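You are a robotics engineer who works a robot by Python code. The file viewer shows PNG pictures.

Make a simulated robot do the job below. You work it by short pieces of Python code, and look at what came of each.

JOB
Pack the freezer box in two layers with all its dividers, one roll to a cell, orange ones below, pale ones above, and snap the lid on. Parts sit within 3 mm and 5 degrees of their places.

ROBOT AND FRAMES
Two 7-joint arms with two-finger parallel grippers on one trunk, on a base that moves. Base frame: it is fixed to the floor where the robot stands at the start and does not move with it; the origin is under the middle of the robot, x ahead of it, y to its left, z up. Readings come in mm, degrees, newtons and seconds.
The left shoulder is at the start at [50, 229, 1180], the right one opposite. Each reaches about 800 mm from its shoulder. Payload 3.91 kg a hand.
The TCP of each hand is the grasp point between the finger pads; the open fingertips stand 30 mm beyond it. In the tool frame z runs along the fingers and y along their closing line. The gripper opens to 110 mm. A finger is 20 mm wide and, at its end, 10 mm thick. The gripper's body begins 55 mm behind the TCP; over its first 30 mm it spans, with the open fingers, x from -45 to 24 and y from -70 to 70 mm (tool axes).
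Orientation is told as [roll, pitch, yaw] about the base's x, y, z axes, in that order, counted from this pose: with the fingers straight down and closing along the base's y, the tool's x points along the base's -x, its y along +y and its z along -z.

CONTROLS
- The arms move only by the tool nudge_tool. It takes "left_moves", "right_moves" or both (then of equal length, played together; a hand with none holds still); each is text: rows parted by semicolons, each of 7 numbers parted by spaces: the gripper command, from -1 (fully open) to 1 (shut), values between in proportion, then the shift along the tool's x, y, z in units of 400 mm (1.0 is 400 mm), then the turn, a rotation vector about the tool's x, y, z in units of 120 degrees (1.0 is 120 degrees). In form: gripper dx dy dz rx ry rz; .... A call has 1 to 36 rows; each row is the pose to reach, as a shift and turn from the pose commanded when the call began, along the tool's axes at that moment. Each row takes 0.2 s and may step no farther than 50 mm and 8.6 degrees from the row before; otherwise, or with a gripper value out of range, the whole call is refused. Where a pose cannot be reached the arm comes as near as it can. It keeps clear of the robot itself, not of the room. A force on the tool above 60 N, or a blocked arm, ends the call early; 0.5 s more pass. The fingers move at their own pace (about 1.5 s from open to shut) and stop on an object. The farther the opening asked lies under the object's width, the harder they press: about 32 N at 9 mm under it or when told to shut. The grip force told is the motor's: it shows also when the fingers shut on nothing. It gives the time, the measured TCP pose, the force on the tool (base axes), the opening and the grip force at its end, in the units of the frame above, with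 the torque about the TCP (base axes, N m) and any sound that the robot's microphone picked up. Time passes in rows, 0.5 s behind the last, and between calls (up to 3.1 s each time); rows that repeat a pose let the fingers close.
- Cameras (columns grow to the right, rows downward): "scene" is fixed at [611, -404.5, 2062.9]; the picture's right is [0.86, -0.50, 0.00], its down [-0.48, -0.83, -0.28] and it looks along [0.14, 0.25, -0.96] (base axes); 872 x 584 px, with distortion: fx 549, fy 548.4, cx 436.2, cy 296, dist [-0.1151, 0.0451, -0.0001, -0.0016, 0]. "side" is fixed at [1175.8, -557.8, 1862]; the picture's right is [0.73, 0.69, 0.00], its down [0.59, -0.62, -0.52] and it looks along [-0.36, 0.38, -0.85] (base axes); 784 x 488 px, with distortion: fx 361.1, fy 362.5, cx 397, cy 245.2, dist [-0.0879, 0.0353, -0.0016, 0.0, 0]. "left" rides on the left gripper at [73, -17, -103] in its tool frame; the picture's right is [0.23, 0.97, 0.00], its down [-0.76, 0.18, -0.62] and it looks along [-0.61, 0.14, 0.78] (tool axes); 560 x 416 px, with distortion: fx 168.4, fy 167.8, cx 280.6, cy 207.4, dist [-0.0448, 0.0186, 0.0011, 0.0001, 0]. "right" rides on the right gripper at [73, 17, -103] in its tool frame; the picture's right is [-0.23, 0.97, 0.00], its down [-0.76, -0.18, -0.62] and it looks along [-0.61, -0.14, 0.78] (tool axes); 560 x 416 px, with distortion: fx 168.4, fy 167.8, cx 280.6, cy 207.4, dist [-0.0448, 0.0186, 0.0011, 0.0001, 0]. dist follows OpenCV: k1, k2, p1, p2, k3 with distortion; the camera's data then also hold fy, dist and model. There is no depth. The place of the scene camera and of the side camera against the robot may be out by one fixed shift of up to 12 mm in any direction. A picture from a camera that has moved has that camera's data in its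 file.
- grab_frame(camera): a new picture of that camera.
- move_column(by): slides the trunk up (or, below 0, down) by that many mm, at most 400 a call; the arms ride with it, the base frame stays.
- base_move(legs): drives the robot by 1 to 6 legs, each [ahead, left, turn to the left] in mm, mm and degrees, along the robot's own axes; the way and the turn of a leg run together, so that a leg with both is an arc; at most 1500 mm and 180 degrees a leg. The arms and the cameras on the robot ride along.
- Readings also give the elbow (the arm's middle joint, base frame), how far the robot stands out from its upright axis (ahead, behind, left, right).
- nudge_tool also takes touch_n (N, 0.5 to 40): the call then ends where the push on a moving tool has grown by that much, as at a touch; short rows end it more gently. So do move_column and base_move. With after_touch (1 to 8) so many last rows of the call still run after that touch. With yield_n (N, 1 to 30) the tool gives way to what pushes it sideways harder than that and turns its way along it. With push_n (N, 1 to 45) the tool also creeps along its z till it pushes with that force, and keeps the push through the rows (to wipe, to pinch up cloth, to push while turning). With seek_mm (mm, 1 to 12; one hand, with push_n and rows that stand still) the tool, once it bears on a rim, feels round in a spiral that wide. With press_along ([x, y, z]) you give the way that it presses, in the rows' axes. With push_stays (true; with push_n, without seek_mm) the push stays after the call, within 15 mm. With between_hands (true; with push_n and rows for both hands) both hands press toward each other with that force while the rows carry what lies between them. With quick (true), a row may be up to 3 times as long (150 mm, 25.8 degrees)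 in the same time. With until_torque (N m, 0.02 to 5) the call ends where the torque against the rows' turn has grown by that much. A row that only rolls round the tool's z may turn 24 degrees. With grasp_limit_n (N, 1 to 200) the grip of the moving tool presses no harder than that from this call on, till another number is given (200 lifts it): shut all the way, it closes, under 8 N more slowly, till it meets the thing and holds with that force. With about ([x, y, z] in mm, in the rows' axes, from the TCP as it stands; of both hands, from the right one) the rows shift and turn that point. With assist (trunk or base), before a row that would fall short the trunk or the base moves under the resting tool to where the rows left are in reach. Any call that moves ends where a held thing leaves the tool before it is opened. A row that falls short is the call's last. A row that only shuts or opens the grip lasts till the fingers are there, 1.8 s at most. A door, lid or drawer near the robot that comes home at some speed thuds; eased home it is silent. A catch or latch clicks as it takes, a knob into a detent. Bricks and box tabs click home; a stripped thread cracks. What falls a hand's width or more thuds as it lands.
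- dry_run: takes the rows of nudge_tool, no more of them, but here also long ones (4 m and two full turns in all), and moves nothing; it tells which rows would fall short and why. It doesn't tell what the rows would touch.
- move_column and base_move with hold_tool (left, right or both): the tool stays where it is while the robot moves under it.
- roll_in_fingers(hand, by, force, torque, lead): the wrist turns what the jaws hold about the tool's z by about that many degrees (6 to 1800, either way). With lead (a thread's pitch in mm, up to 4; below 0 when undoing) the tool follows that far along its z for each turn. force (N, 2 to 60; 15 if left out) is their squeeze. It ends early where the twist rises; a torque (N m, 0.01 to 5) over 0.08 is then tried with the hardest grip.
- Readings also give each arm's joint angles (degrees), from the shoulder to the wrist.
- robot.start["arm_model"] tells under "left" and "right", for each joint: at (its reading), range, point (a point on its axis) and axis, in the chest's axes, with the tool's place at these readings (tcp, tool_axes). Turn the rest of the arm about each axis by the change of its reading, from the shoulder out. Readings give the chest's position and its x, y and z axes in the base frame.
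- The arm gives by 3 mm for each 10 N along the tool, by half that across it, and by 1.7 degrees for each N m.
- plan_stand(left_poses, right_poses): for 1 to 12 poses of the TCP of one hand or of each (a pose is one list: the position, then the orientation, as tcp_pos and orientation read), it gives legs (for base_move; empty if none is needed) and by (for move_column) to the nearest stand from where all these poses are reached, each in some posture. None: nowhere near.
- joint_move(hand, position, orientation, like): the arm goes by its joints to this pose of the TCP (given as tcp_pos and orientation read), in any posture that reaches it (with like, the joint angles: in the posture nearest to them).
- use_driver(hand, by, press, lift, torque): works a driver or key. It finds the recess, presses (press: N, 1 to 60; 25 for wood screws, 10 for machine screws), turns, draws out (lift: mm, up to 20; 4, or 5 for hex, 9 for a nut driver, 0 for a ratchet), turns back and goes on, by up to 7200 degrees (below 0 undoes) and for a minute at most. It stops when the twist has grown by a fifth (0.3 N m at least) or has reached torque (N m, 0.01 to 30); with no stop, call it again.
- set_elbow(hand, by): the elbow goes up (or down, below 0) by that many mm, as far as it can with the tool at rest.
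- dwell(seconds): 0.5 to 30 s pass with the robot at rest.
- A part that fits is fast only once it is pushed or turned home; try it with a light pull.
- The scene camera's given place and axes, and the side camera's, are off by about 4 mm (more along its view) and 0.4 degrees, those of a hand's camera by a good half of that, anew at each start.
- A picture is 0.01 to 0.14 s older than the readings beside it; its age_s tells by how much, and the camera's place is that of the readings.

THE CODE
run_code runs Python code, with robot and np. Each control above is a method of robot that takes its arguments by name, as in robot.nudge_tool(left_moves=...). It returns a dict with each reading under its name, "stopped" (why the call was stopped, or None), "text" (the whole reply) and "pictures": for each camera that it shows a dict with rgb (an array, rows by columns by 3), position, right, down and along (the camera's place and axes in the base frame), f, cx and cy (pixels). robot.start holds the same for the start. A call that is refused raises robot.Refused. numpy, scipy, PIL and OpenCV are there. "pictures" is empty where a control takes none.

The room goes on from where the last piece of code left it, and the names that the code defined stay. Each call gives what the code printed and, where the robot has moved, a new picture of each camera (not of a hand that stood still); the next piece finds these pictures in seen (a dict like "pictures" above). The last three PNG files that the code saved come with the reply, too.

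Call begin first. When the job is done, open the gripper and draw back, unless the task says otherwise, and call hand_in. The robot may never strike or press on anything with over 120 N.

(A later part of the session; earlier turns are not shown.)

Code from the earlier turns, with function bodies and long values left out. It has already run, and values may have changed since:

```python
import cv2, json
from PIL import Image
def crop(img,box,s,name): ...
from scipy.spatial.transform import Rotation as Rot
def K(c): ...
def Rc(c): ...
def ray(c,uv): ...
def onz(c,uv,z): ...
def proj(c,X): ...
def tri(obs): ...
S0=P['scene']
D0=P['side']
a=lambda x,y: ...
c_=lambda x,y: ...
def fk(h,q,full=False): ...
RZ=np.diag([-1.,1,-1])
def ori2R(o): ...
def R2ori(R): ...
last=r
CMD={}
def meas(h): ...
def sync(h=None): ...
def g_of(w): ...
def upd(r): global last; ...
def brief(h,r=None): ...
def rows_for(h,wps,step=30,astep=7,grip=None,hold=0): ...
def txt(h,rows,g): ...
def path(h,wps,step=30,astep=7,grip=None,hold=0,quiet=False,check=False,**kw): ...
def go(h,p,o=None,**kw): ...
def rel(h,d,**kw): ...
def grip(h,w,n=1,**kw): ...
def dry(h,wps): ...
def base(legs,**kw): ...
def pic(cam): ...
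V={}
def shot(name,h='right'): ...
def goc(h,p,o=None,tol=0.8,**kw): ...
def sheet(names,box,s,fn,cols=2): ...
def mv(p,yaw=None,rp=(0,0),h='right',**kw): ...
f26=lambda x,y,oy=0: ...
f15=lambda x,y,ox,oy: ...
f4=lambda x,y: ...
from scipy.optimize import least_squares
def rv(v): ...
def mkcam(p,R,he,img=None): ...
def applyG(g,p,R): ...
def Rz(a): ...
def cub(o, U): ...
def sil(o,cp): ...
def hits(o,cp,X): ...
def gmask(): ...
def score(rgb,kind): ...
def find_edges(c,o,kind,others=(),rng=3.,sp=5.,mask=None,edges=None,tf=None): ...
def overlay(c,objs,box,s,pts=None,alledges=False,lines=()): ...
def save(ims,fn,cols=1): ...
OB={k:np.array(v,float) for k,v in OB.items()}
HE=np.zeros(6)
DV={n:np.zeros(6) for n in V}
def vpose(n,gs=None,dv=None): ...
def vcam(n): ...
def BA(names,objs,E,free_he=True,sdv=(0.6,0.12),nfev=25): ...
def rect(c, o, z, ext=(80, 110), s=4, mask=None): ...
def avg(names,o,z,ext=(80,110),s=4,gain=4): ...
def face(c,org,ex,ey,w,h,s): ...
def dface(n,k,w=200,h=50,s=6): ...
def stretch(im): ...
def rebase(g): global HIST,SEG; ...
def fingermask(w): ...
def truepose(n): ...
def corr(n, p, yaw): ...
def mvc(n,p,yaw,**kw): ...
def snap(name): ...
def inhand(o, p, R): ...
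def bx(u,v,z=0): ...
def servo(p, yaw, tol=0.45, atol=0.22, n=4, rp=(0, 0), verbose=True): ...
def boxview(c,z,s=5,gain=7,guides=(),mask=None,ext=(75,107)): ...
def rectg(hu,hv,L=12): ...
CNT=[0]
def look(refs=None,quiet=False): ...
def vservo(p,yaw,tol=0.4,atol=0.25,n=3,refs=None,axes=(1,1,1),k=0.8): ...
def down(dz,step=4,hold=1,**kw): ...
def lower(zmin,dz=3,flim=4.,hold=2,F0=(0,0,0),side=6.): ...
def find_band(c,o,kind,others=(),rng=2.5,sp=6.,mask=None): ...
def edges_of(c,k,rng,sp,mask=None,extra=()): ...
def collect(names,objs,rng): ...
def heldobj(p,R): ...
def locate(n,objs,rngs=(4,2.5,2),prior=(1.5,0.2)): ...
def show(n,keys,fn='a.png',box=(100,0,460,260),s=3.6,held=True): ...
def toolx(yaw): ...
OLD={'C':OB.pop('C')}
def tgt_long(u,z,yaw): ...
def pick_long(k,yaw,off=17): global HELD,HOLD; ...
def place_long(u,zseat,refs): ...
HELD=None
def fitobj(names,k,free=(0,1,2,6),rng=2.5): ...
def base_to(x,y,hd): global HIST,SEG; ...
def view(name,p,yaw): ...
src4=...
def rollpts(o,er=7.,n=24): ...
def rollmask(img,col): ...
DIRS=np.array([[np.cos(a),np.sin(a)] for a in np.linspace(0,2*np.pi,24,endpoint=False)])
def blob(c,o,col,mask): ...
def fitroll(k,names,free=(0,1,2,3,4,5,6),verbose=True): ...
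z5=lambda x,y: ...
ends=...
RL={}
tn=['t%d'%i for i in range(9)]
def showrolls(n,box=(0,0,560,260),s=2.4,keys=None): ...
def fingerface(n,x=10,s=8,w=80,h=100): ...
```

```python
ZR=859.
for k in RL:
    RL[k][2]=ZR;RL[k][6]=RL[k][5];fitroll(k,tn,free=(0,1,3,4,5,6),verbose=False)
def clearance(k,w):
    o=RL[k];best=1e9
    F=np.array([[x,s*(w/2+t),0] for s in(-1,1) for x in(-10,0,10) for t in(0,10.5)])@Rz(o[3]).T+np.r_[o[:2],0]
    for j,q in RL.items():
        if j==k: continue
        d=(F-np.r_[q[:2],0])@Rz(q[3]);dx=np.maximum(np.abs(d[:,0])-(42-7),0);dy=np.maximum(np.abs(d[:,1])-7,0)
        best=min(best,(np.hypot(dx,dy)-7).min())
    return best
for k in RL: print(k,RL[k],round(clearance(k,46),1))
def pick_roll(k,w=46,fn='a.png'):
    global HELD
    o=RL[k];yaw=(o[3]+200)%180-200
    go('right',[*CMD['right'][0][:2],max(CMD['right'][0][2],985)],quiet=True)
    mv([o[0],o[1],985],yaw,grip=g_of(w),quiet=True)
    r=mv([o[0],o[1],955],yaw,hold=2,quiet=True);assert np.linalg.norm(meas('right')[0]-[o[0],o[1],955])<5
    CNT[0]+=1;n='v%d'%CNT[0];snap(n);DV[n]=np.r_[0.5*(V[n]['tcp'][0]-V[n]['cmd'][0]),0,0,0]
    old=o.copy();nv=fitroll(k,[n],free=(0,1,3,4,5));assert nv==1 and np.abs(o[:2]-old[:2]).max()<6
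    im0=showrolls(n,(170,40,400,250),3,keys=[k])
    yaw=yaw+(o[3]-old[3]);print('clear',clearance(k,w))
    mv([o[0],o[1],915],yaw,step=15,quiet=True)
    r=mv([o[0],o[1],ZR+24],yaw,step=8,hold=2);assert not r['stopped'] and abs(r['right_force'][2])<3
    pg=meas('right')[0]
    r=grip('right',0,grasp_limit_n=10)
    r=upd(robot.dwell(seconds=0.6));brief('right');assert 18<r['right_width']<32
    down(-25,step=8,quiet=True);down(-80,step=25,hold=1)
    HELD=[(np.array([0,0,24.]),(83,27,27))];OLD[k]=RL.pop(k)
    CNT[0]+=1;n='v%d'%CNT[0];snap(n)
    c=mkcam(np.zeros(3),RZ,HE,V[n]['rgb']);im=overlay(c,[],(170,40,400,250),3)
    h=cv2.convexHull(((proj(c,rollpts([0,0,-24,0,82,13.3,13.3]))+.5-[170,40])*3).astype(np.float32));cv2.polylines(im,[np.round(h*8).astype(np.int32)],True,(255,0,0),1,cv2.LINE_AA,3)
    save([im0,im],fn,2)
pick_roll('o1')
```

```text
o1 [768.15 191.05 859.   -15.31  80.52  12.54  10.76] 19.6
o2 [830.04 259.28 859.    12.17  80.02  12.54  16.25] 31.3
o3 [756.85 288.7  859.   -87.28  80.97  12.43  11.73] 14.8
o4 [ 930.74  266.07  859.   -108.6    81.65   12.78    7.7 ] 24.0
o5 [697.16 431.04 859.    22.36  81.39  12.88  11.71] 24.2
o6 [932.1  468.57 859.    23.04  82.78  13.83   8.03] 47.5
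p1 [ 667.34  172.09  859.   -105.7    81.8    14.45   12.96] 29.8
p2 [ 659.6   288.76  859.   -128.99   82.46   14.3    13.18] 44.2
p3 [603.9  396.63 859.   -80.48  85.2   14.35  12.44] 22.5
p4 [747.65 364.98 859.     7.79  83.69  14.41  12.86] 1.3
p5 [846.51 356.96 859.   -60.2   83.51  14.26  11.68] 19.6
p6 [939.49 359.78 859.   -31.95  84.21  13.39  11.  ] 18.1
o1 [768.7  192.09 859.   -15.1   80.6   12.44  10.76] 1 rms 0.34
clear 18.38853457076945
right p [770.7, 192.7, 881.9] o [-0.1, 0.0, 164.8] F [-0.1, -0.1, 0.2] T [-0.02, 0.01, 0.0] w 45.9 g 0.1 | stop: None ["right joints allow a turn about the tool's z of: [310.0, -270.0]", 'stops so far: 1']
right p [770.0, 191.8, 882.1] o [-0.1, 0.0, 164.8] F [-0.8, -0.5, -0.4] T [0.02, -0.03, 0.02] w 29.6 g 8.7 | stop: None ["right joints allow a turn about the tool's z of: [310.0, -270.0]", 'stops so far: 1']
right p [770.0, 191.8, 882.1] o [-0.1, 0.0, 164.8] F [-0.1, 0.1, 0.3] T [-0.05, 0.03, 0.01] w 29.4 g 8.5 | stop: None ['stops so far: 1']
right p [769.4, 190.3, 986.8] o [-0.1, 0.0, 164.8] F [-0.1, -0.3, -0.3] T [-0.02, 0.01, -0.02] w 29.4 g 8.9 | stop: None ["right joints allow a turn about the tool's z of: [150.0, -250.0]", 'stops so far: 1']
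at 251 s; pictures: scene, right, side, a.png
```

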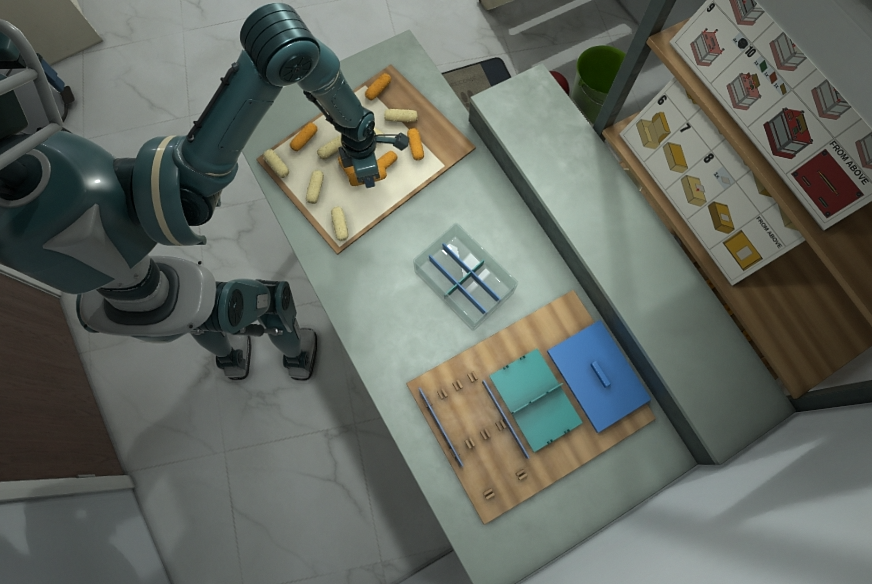

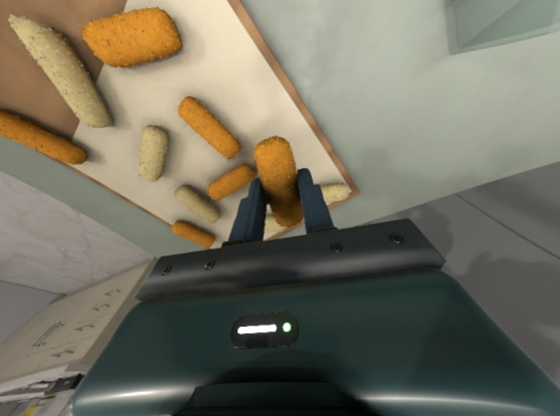

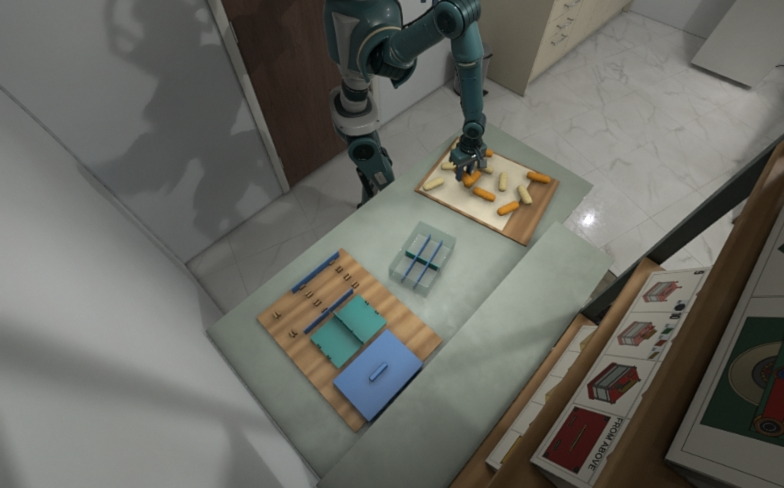

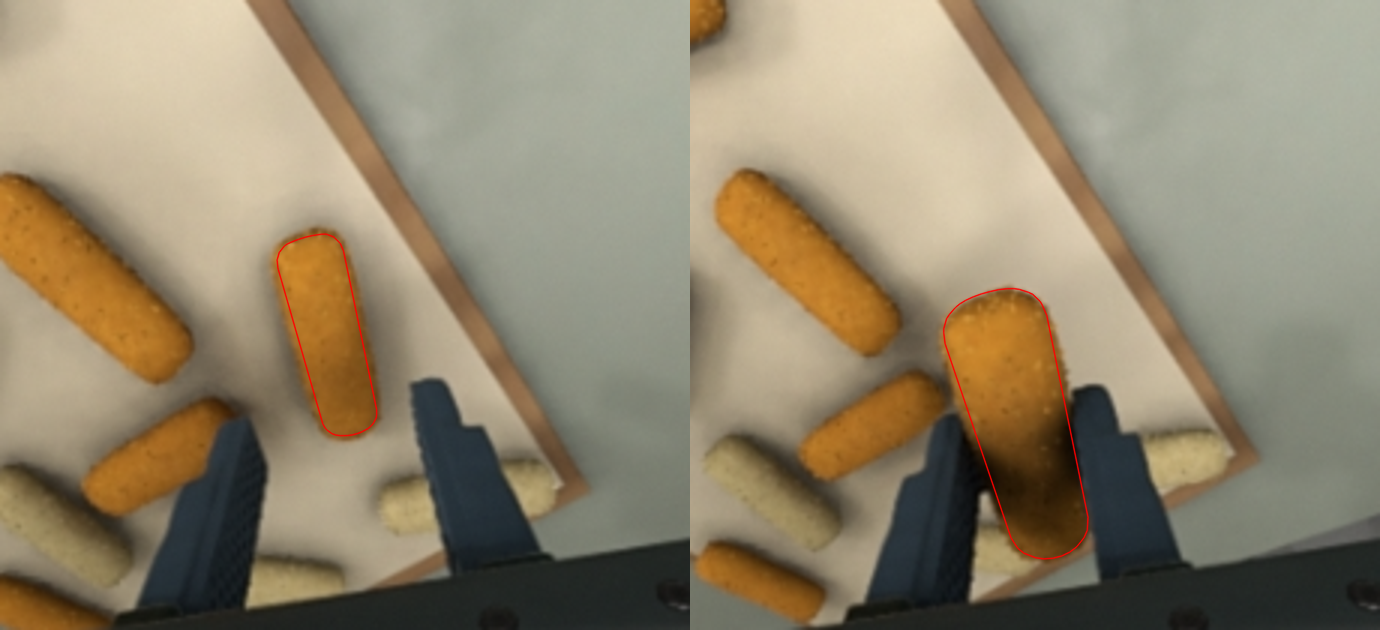

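```python
def inbox(p): b=OB['box'];return Rz(b[2]).T@(p-np.array([b[0],b[1],0]))
def vservoR(p,Rt,tol=0.6,atol=0.5,n=3,refs=None,k=0.8):
    for i in range(n+1):
        nm,pm,Rm=look(refs,quiet=True);e=p-pm;er=Rot.from_matrix(Rt@Rm.T).as_rotvec(degrees=True)
        if (np.abs(e).max()<tol and np.abs(er).max()<atol) or i==n: break
        assert np.abs(e).max()<6
        go('right',CMD['right'][0]+k*e,rv(er*k*0.6)@CMD['right'][1],hold=2,quiet=True,step=10)
    print('vservo',i,nm,'err(box)',Rz(OB['box'][2]).T@(pm-p),-er,'cmd-true',CMD['right'][0]-pm,'F',last['right_force'],{k:len(e) for k,e in V[nm]['E'].items()})
    return nm
def rollpose(su,v,ztop,th=10.,uo=34.3):
    yb=OB['box'][2]-90;R=rv(Rz(OB['box'][2])[:,1]*(-th*su))@ori2R([0,0,yb])
    cen=bx(su*uo,v,ztop+(11 if su else 8.5));return cen-24*R[:,2],R
def hover_roll(su,v,ztop,refs,**kw):
    p,R=rollpose(su,v,ztop,**kw);yb=OB['box'][2]-90
    mv([p[0],p[1],990],yb,step=25,astep=6,quiet=True)
    go('right',[p[0],p[1],966],R,step=10,astep=4,hold=2,quiet=True)
    n=vservoR(np.array([p[0],p[1],966]),R,refs=refs,tol=0.8,n=2)
    r=down(966-p[2]-6,step=8,hold=2,quiet=True);assert not r['stopped'] and np.linalg.norm(r['right_force'])<3,r['right_force']
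    n=vservoR(p+[0,0,6],R,refs=refs,tol=0.7,n=2)
    r=down(6,step=3,hold=2)
    return n
LREF=['rimin','G','L1','L2']
hover_roll(1,-47.7,877.5,LREF)
n,p,R=look(LREF);show(n,LREF)
```

```text
vservo 1 v54 err(box) [ 0.36 -0.16  0.68] [ 0.17 -0.09 -0.02] cmd-true [-0.16  0.93 -0.05] F [0.3, 0.1, -0.4] {'rimin': 73, 'G': 58, 'L1': 48, 'L2': 82}
vservo 2 v57 err(box) [ 0.24  0.18 -0.17] [-0.12  0.15 -0.07] cmd-true [0.03 1.21 0.03] F [0.1, 0.1, -0.4] {'rimin': 47, 'G': 57, 'L1': 36, 'L2': 65}
right p [889.5, -139.2, 912.2] o [9.7, -0.1, -77.1] F [0.7, 0.2, -0.5] T [0.02, -0.01, 0.03] w 29.4 g 8.9 | stop: None ["right joints allow a turn about the tool's z of: [340.0, -60.0]", 'stops so far: 1']
v58 true [ 890.12 -139.25  912.27] [  9.82  -0.08 -77.07] inbox [ 30.11 -47.74] dev [-0.24 -1.49  0.27] read-true [-0.62  0.05 -0.07] {'rimin': 42, 'G': 54, 'L1': 34, 'L2': 64} rms 0.42
at 262 s; pictures: scene, right, side, a.png
```

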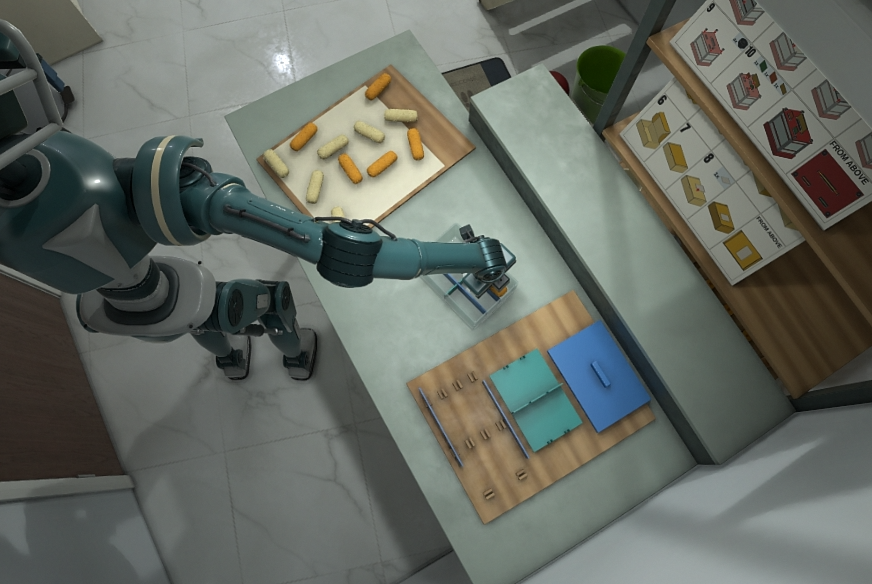

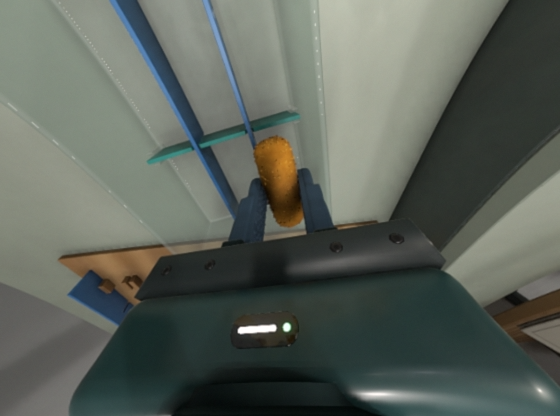

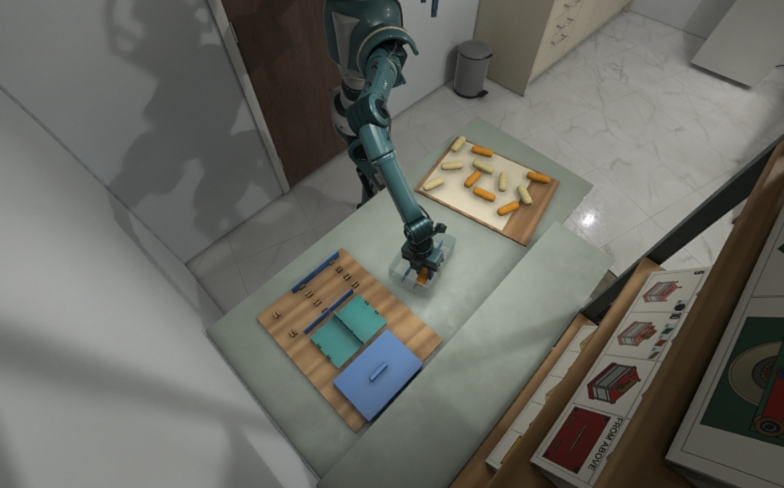

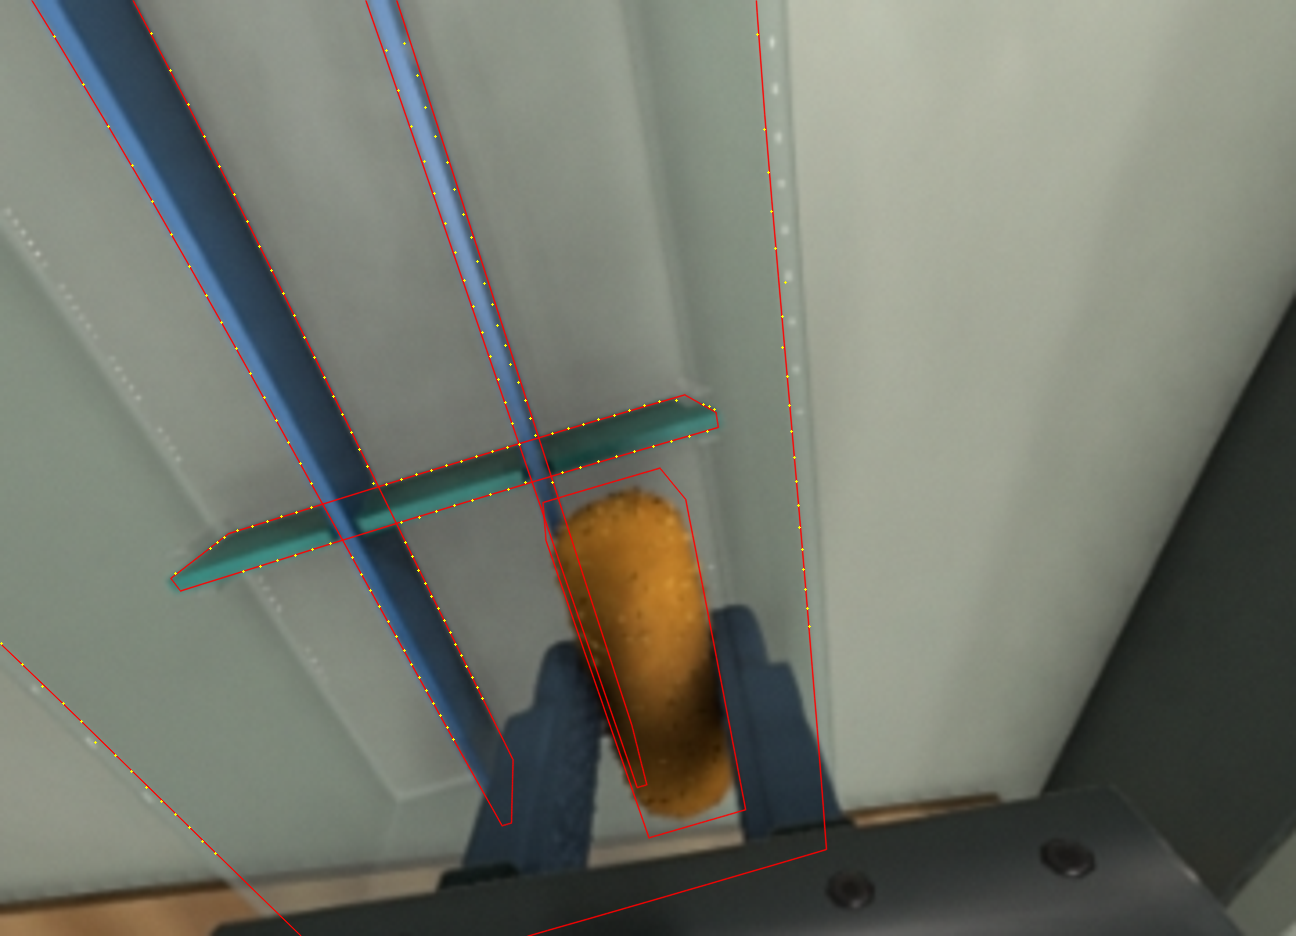

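```python
def release_roll(dw=4.5,fn='a.png',refs=None):
    global HELD
    w=last['right_width']+dw
    grip('right',w);r=upd(robot.dwell(seconds=0.5))
    a=pic('right');HELD=None
    down(-15,step=4,quiet=True);brief('right')
    r=down(-60,step=15,hold=2)
    n,p,R=look(refs or LREF)
    save([overlay(a,[],(130,20,430,250),2.6),overlay(vcam(n),[],(130,20,430,250),2.6)],fn,2)
release_roll()
```

```text
right p [889.5, -139.2, 912.1] o [9.7, -0.1, -77.1] F [-0.8, 0.5, -0.1] T [-0.01, -0.02, 0.0] w 33.4 g 0.1 | stop: None ["right joints allow a turn about the tool's z of: [340.0, -60.0]", 'stops so far: 1']
right p [890.6, -136.9, 927.2] o [9.9, -0.1, -77.1] F [0.4, 0.4, -0.4] T [0.03, 0.03, -0.04] w 33.4 g 0.0 | stop: None ["right joints allow a turn about the tool's z of: [340.0, -60.0]", 'stops so far: 1']
right p [890.8, -138.6, 986.8] o [9.7, -0.1, -77.1] F [0.5, 0.0, 0.3] T [-0.01, 0.02, 0.01] w 33.4 g 0.1 | stop: None ["right joints allow a turn about the tool's z of: [340.0, -60.0]", 'stops so far: 1']
v59 true [ 890.62 -138.67  986.81] [  9.81  -0.16 -77.05] inbox [ 30.72 -47.29] dev [ 0.26 -0.91 -0.19] read-true [ 0.18  0.07 -0.01] {'rimin': 76, 'G': 64, 'L1': 65, 'L2': 89} rms 0.55
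at 265 s; pictures: scene, right, side, a.png
```

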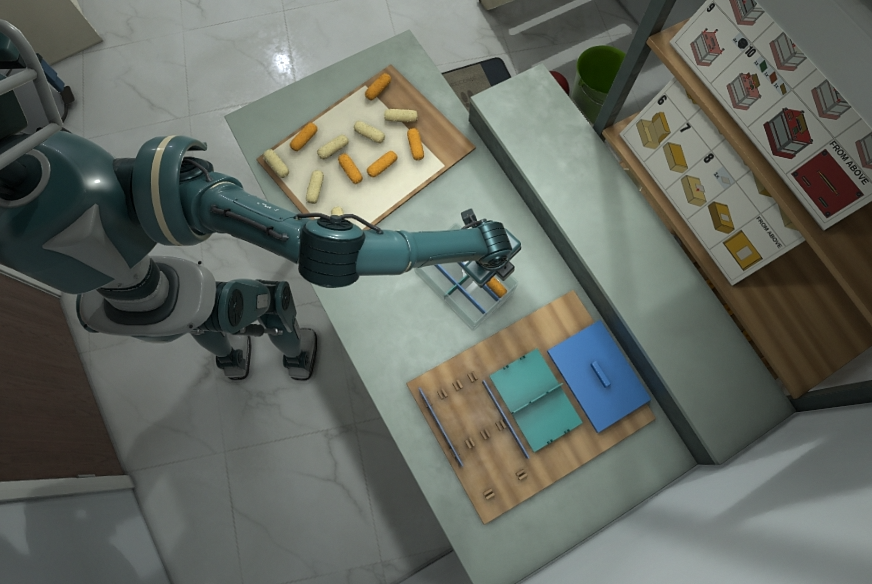

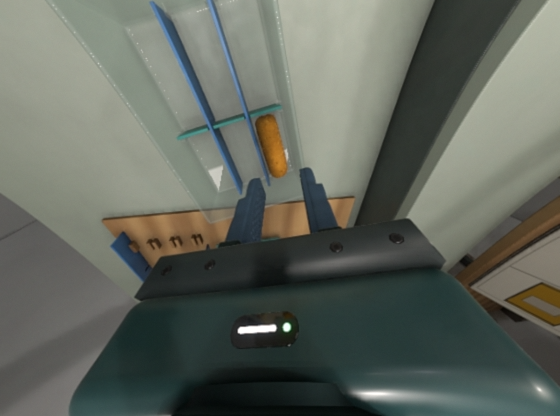

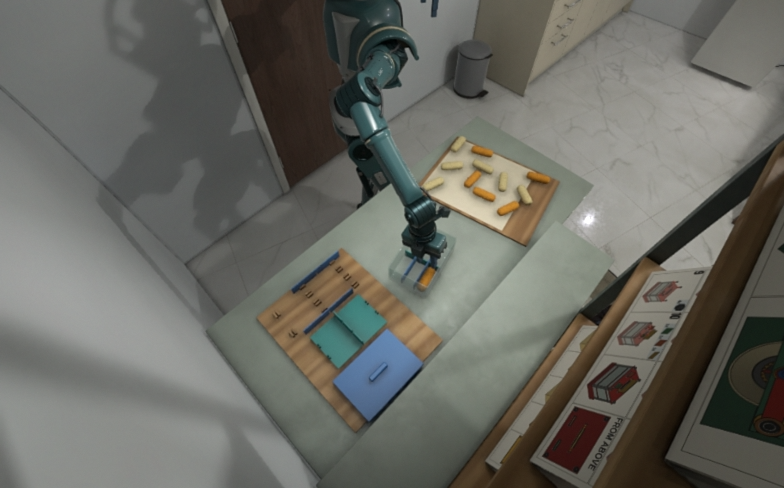

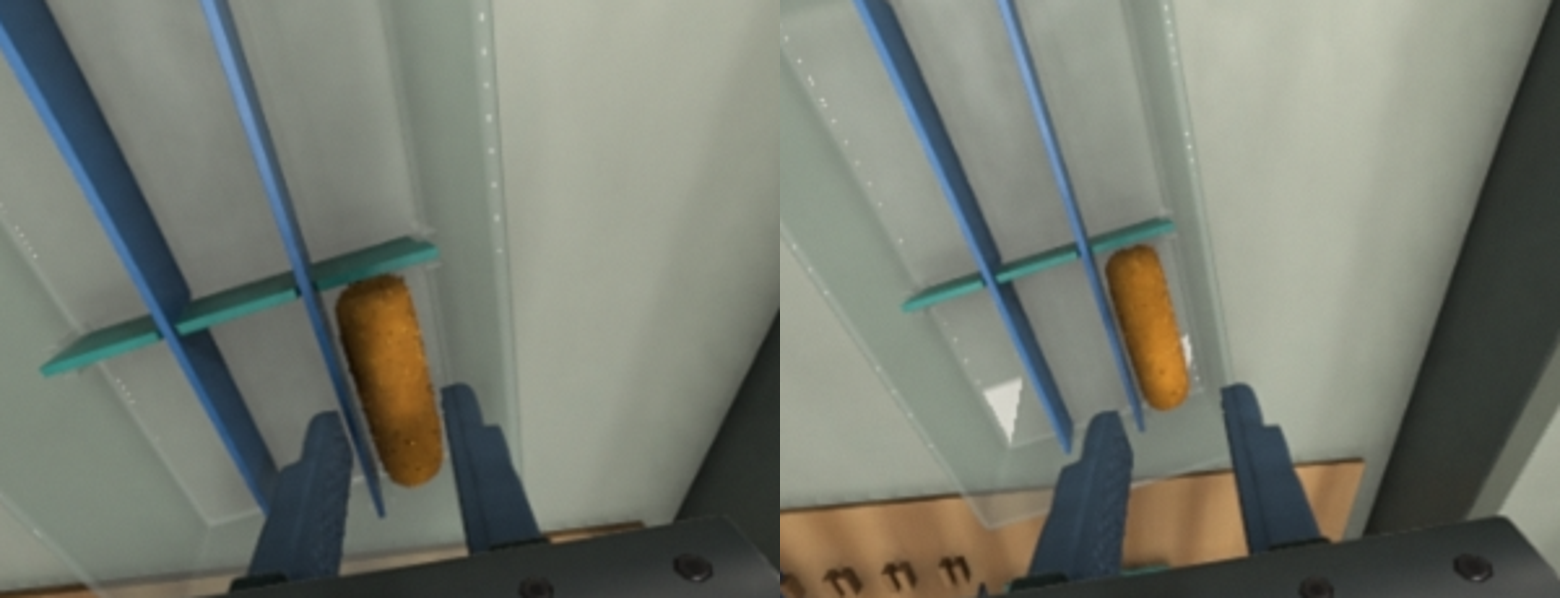

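```python
pick_roll('o2',fn='a.png')
hover_roll(1,47.7,877.5,LREF)
n,p,R=look(LREF);show(n,LREF,'b.png')
```

```text
o2 [832.   259.36 859.    12.44  78.06  13.01  16.25] 1 rms 0.26
clear 30.105885302368634
right p [832.2, 259.5, 882.2] o [0.0, 0.1, -167.7] F [0.2, -0.1, -0.9] T [0.01, -0.01, 0.02] w 45.7 g 0.0 | stop: None ["right joints allow a turn about the tool's z of: [200.0, -230.0]", 'stops so far: 1']
right p [832.3, 259.6, 882.4] o [0.0, 0.1, -167.7] F [0.1, 0.1, 0.1] T [0.02, 0.0, -0.04] w 29.5 g 9.0 | stop: None ["right joints allow a turn about the tool's z of: [200.0, -230.0]", 'stops so far: 1']
right p [832.3, 259.6, 882.4] o [0.0, 0.1, -167.7] F [-0.3, -0.1, 0.1] T [-0.02, 0.01, 0.04] w 29.6 g 8.8 | stop: None ['stops so far: 1']
right p [832.3, 258.6, 988.5] o [0.0, 0.0, -167.7] F [0.4, 0.5, -0.2] T [0.0, 0.0, 0.0] w 29.6 g 8.7 | stop: None ["right joints allow a turn about the tool's z of: [160.0, -230.0]", 'stops so far: 1']
vservo 1 v63 err(box) [-0.5   0.49  0.64] [-0.13  0.02  0.03] cmd-true [ 0.45  1.49 -0.39] F [0.3, -0.1, 0.1] {'rimin': 62, 'G': 7, 'L1': 4, 'L2': 37}
vservo 1 v65 err(box) [ 0.73  0.06 -0.42] [-0.11  0.03  0.07] cmd-true [-1.48  0.88 -0.04] F [-0.1, 0.1, -1.2] {'rimin': 44, 'G': 6, 'L2': 30}
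right p [868.0, -44.6, 911.3] o [9.9, -0.2, -77.0] F [0.1, 0.0, 0.1] T [-0.03, 0.0, 0.01] w 29.6 g 8.5 | stop: None ["right joints allow a turn about the tool's z of: [350.0, -80.0]", 'stops so far: 1']
v66 true [868.74 -45.91 911.45] [  9.94  -0.1  -76.93] inbox [30.26 48.02] dev [ 0.84 -0.76 -0.23] read-true [-0.74  1.31 -0.15] {'rimin': 45, 'G': 6, 'L2': 26} rms 0.51
at 286 s; pictures: scene, right, side, a.png, b.png
```

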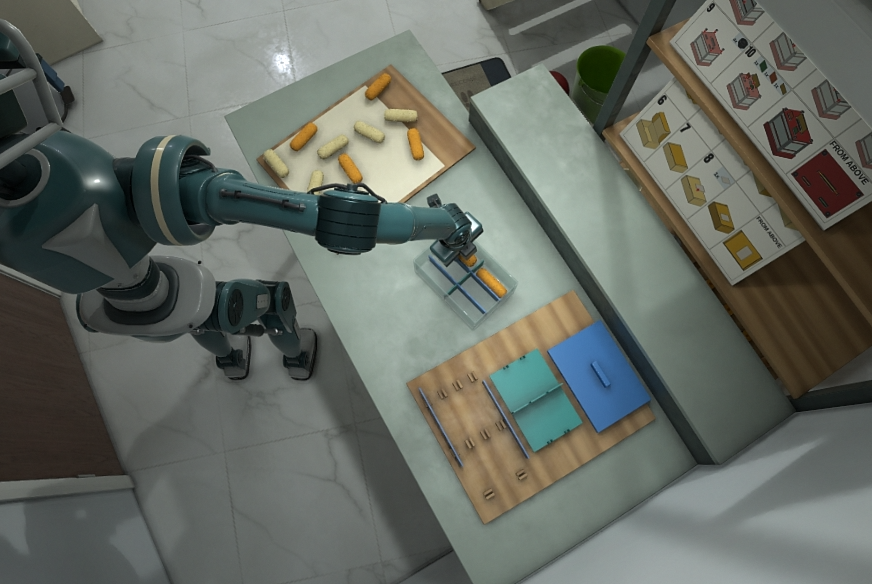

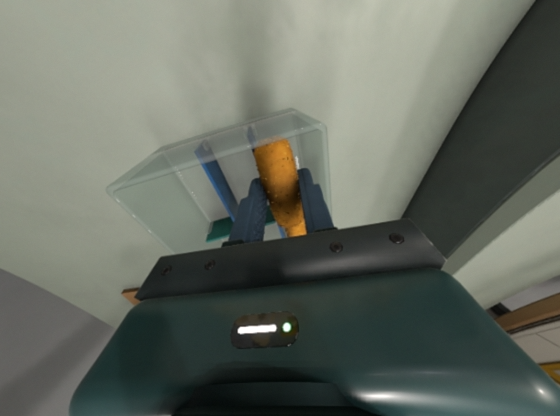

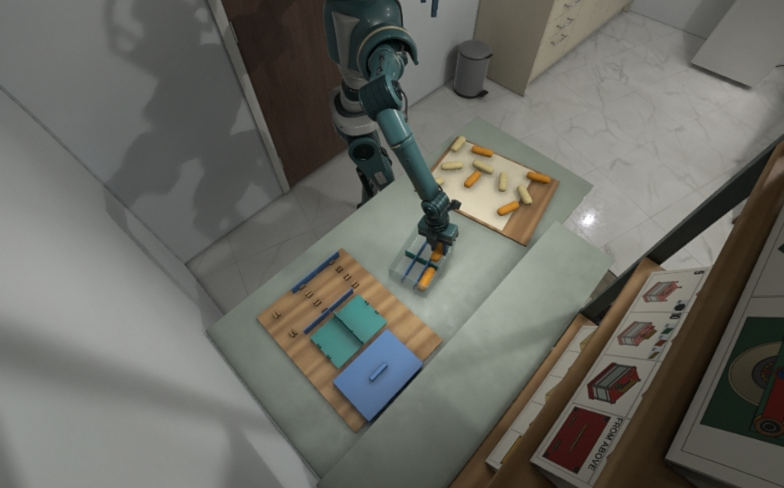

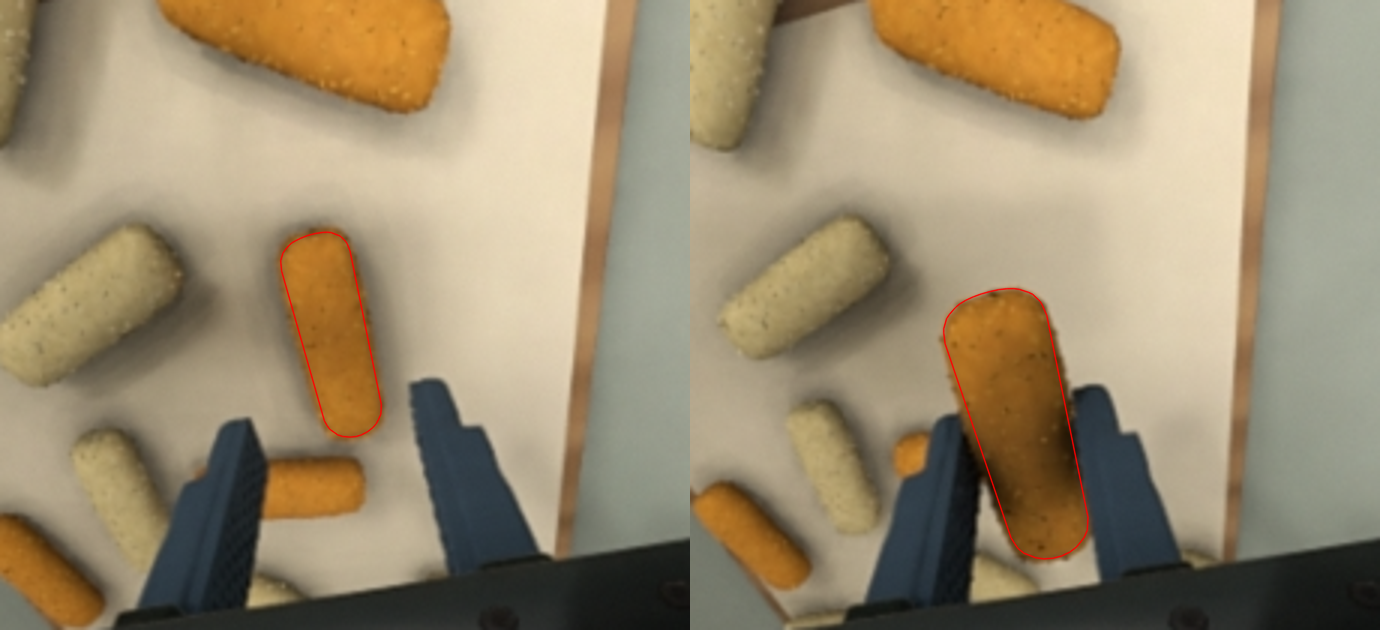

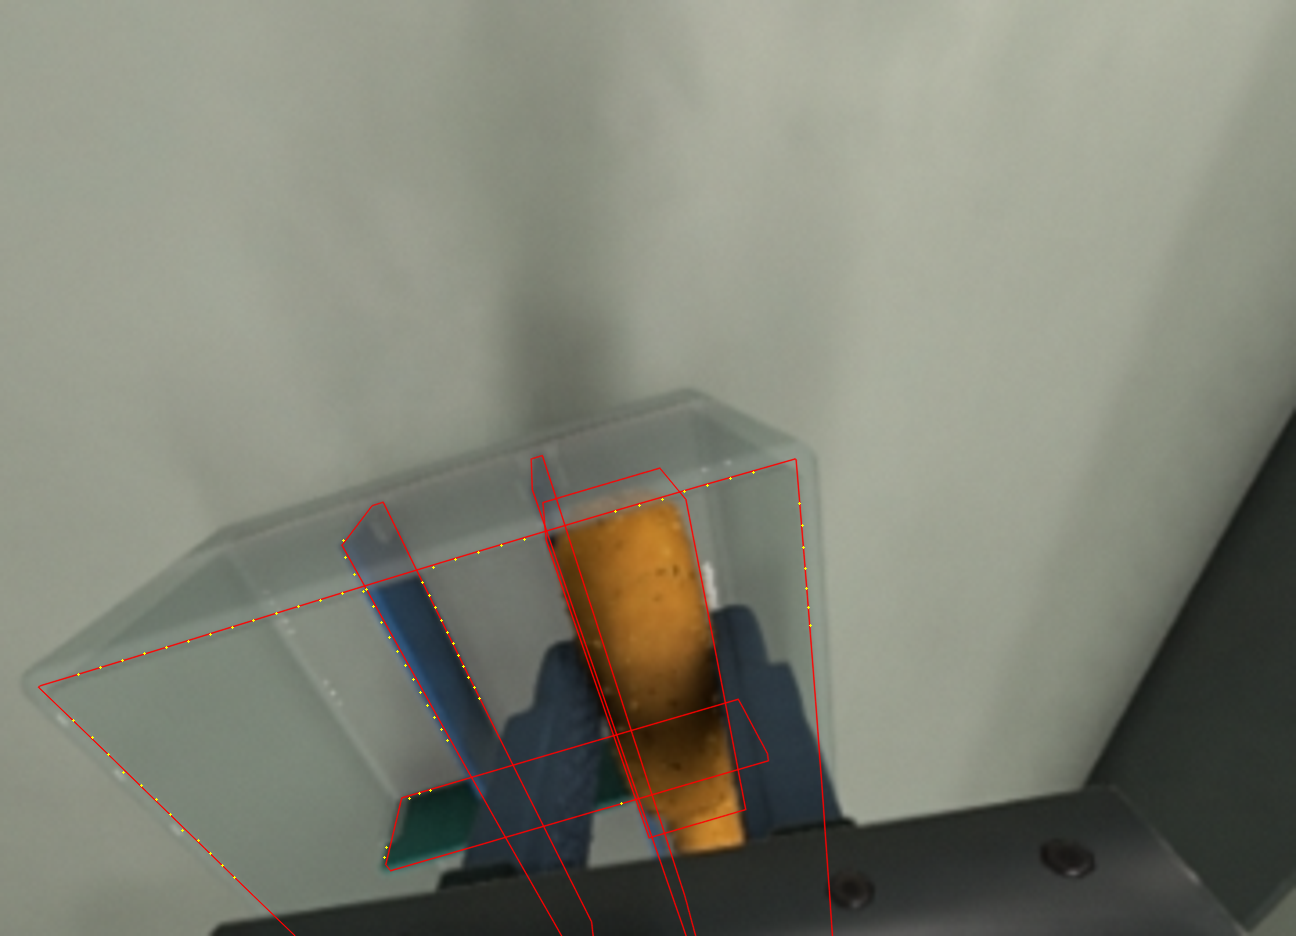

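```python
for k in RL: RL[k][6]=12.
release_roll(fn='a.png')
pick_roll('o3',fn='b.png')
hover_roll(-1,-47.7,877.5,LREF)
n,p,R=look(LREF)
```

```text
right p [869.2, -45.9, 912.0] o [10.1, 0.3, -76.9] F [-1.0, 0.1, -0.2] T [0.0, 0.0, -0.02] w 34.4 g 0.0 | stop: None ["right joints allow a turn about the tool's z of: [350.0, -80.0]", 'stops so far: 1']
right p [868.5, -45.6, 927.8] o [10.1, 0.3, -76.9] F [-0.6, 0.3, 0.4] T [0.0, -0.06, 0.02] w 34.4 g 0.1 | stop: None ["right joints allow a turn about the tool's z of: [350.0, -80.0]", 'stops so far: 1']
right p [867.8, -45.2, 987.8] o [10.1, 0.3, -76.9] F [-0.1, 0.3, 0.3] T [-0.01, 0.02, 0.03] w 34.4 g 0.1 | stop: None ["right joints allow a turn about the tool's z of: [350.0, -80.0]", 'stops so far: 1']
v67 true [868.86 -47.01 987.21] [ 10.11   0.27 -76.87] inbox [30.13 46.92] dev [ 0.96 -1.86  0.53] read-true [-1.06  1.81  0.59] {'rimin': 62, 'G': 19, 'L1': 60, 'L2': 40} rms 0.55
o3 [756.91 288.89 859.   -87.12  79.39  12.47  12.  ] 1 rms 0.3
clear 31.651566387631235
right p [757.9, 289.9, 883.4] o [0.0, -0.1, -87.4] F [-0.4, 0.3, -0.1] T [-0.02, -0.03, 0.02] w 45.5 g 0.1 | stop: None ["right joints allow a turn about the tool's z of: [170.0, -170.0]", 'stops so far: 1']
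right p [757.9, 290.0, 883.2] o [0.0, -0.1, -87.4] F [-0.1, 0.0, -0.1] T [-0.01, -0.02, 0.0] w 29.7 g 8.9 | stop: None ["right joints allow a turn about the tool's z of: [170.0, -170.0]", 'stops so far: 1']
right p [757.8, 290.0, 883.2] o [0.0, -0.1, -87.3] F [0.4, 1.3, -0.2] T [-0.02, 0.01, -0.02] w 29.2 g 8.7 | stop: None ['stops so far: 1']
right p [757.9, 289.2, 986.1] o [0.0, -0.1, -87.3] F [0.3, -0.2, -0.4] T [-0.01, 0.03, -0.01] w 29.2 g 9.1 | stop: None ["right joints allow a turn about the tool's z of: [210.0, -160.0]", 'stops so far: 1']
vservo 1 v71 err(box) [ 0.4  -0.58 -0.27] [ 0.08 -0.11  0.03] cmd-true [-1.21  2.14  0.46] F [-0.3, 0.6, -1.0] {'rimin': 56, 'G': 59, 'L1': 72, 'L2': 65}
vservo 0 v72 err(box) [-0.42  0.44 -0.35] [ 0.13 -0.05 -0.01] cmd-true [-0.18  1.32  0.54] F [0.1, -0.3, -0.1] {'rimin': 46, 'G': 56, 'L1': 57, 'L2': 42}
right p [831.6, -151.0, 912.8] o [-9.9, 0.1, -77.0] F [0.0, 1.4, -0.7] T [-0.01, -0.02, 0.02] w 29.2 g 8.7 | stop: None ["right joints allow a turn about the tool's z of: [320.0, -60.0]", 'stops so far: 1']
v73 true [ 831.09 -152.12  912.07] [ -9.92   0.06 -77.04] inbox [-30.31 -47.02] dev [ 0.37 -1.03 -0.26] read-true [0.51 1.12 0.73] {'rimin': 45, 'G': 55, 'L1': 54, 'L2': 39} rms 0.63
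at 308 s; pictures: scene, right, side, a.png, b.png
```

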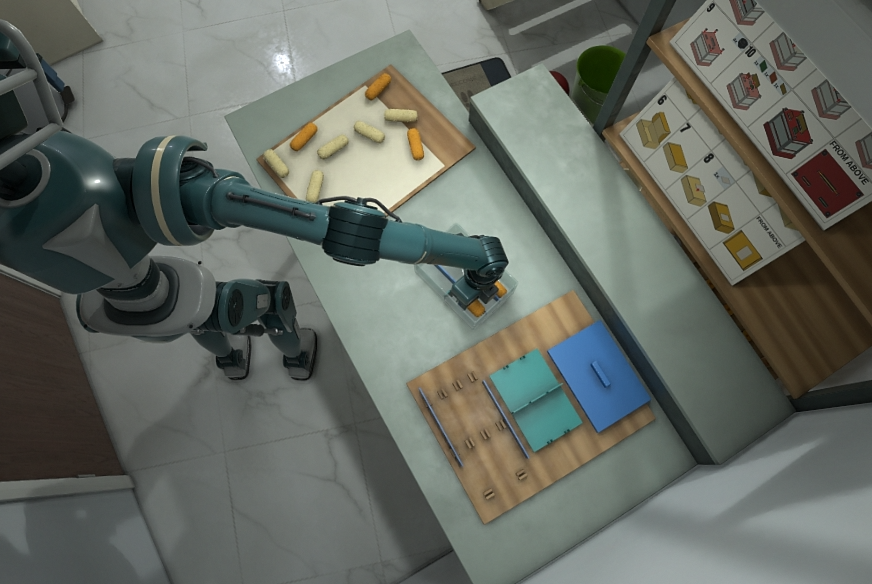

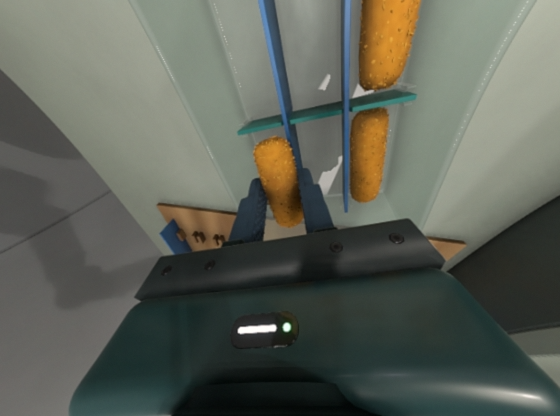

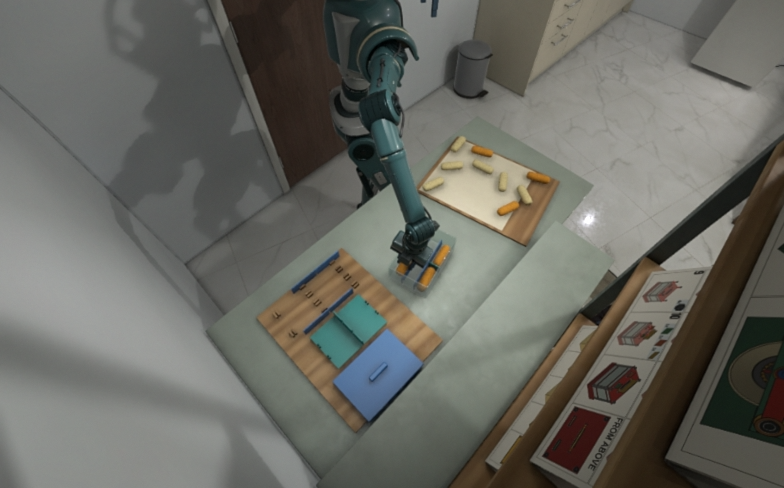

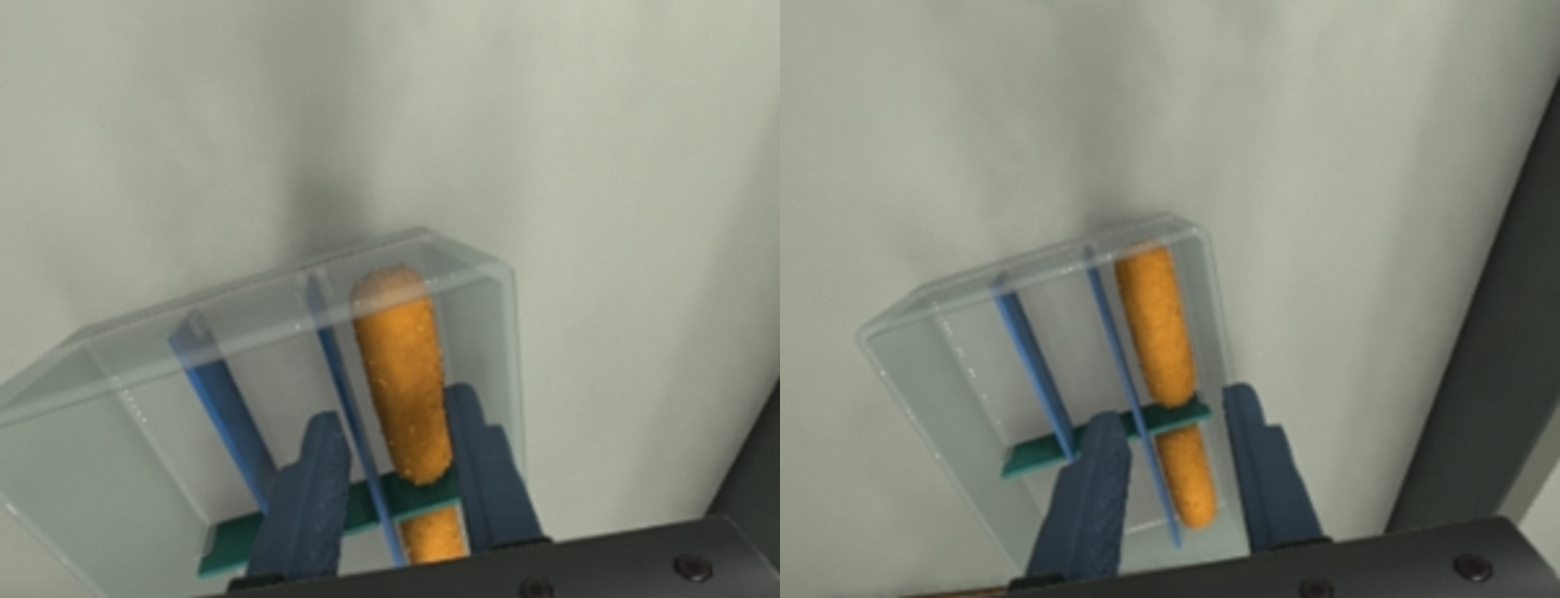

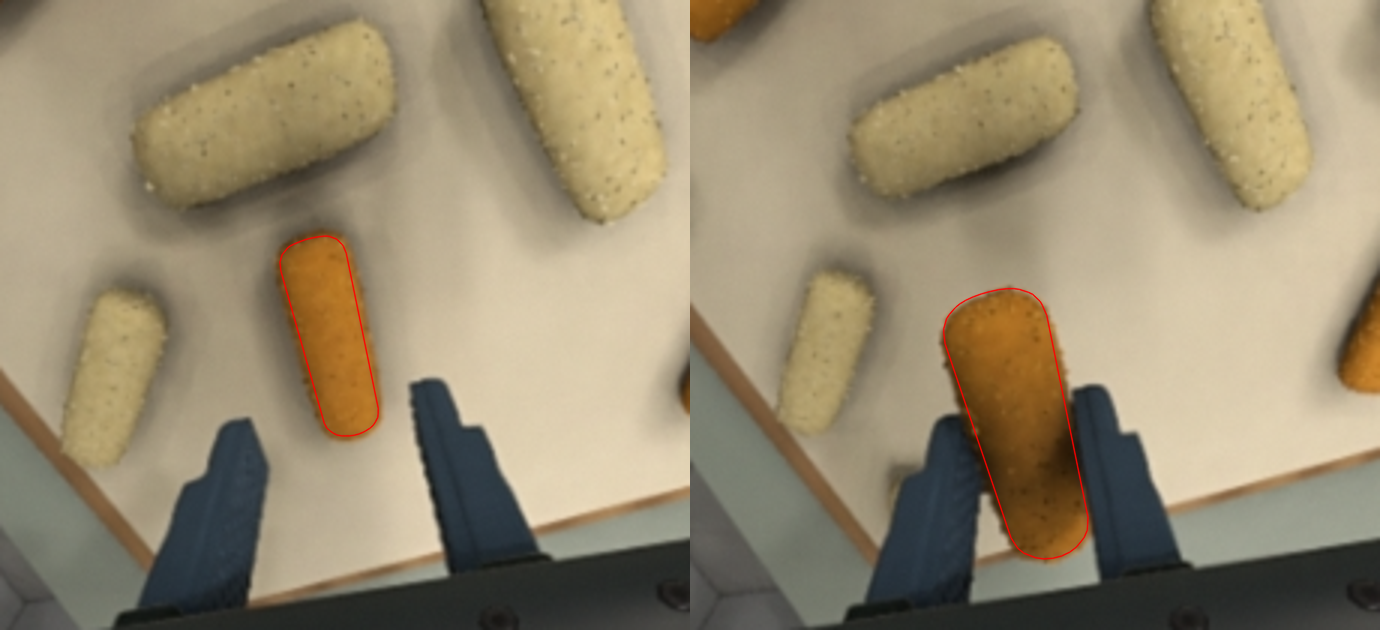

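```python
release_roll(fn='/tmp/x.png')
pick_roll('o4',fn='/tmp/y.png')
hover_roll(-1,47.7,877.5,LREF)
n,p,R=look(LREF)
def combo(fn='a.png'):
    a=Image.open('/tmp/x.png').resize((936,359));b=Image.open('/tmp/y.png').resize((786,359))
    im=Image.new('RGB',(1722,359));im.paste(a,(0,0));im.paste(b,(936,0));im.save(fn)
combo()
```

```text
right p [831.8, -150.9, 912.5] o [-9.9, 0.1, -77.0] F [0.3, 0.1, -0.4] T [0.01, 0.05, -0.04] w 33.7 g 0.0 | stop: None ["right joints allow a turn about the tool's z of: [320.0, -60.0]", 'stops so far: 1']
right p [830.4, -151.2, 929.0] o [-9.9, 0.1, -77.0] F [-0.4, -0.5, 0.0] T [-0.01, 0.0, -0.02] w 33.7 g 0.0 | stop: None ["right joints allow a turn about the tool's z of: [320.0, -60.0]", 'stops so far: 1']
right p [831.8, -152.1, 988.1] o [-9.9, 0.1, -77.0] F [0.0, 0.4, -0.1] T [0.03, -0.02, 0.02] w 33.7 g 0.1 | stop: None ["right joints allow a turn about the tool's z of: [330.0, -60.0]", 'stops so far: 1']
v74 true [ 830.93 -151.94  988.5 ] [ -9.91   0.03 -77.  ] inbox [-30.42 -46.8 ] dev [ 0.21 -0.85  1.17] read-true [ 0.87 -0.16 -0.4 ] {'rimin': 80, 'G': 55, 'L1': 82, 'L2': 50} rms 0.62
o4 [ 931.37  266.84  859.   -108.34   80.2    12.58   12.  ] 1 rms 0.41
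clear 47.204334107724996
right p [931.4, 265.8, 881.4] o [-0.1, -0.1, -108.4] F [0.5, -1.1, 0.6] T [-0.01, 0.01, 0.0] w 45.5 g 0.0 | stop: None ["right joints allow a turn about the tool's z of: [190.0, -150.0]", 'stops so far: 1']
right p [933.4, 267.2, 882.7] o [-0.1, -0.1, -108.4] F [0.5, -0.9, 0.7] T [0.0, 0.0, -0.02] w 29.8 g 9.0 | stop: None ["right joints allow a turn about the tool's z of: [190.0, -150.0]", 'stops so far: 1']
right p [933.4, 267.2, 882.7] o [-0.1, -0.1, -108.4] F [-0.2, 0.3, 0.3] T [0.0, 0.02, -0.01] w 29.8 g 8.7 | stop: None ['stops so far: 1']
right p [932.4, 266.0, 988.6] o [-0.1, 0.0, -108.4] F [-0.2, 0.4, -1.2] T [0.03, -0.02, 0.0] w 29.8 g 9.4 | stop: None ["right joints allow a turn about the tool's z of: [190.0, -150.0]", 'stops so far: 1']
vservo 1 v78 err(box) [ 0.62 -0.62 -0.54] [ 0.02  0.04 -0.18] cmd-true [-0.61  1.52  1.23] F [0.0, 0.3, -1.2] {'rimin': 56, 'G': 17, 'L1': 48, 'L2': 30}
vservo 2 v81 err(box) [-0.81  0.27 -0.45] [0.02 0.01 0.33] cmd-true [0.06 0.56 0.16] F [0.3, 0.3, 0.0] {'rimin': 43, 'G': 14, 'L1': 19, 'L2': 9}
right p [810.7, -57.8, 912.4] o [-9.9, 0.0, -76.7] F [0.0, 0.0, -0.7] T [0.01, -0.01, -0.01] w 29.8 g 8.8 | stop: None ["right joints allow a turn about the tool's z of: [340.0, -80.0]", 'stops so far: 1']
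v82 true [810.37 -59.23 911.94] [ -9.93   0.04 -76.71] inbox [-29.61  48.16] dev [ 1.19 -0.08  0.09] read-true [0.33 1.43 0.46] {'rimin': 45, 'G': 11, 'L1': 18, 'L2': 9} rms 0.54
at 333 s; pictures: scene, right, side, x.png, y.png, a.png
```

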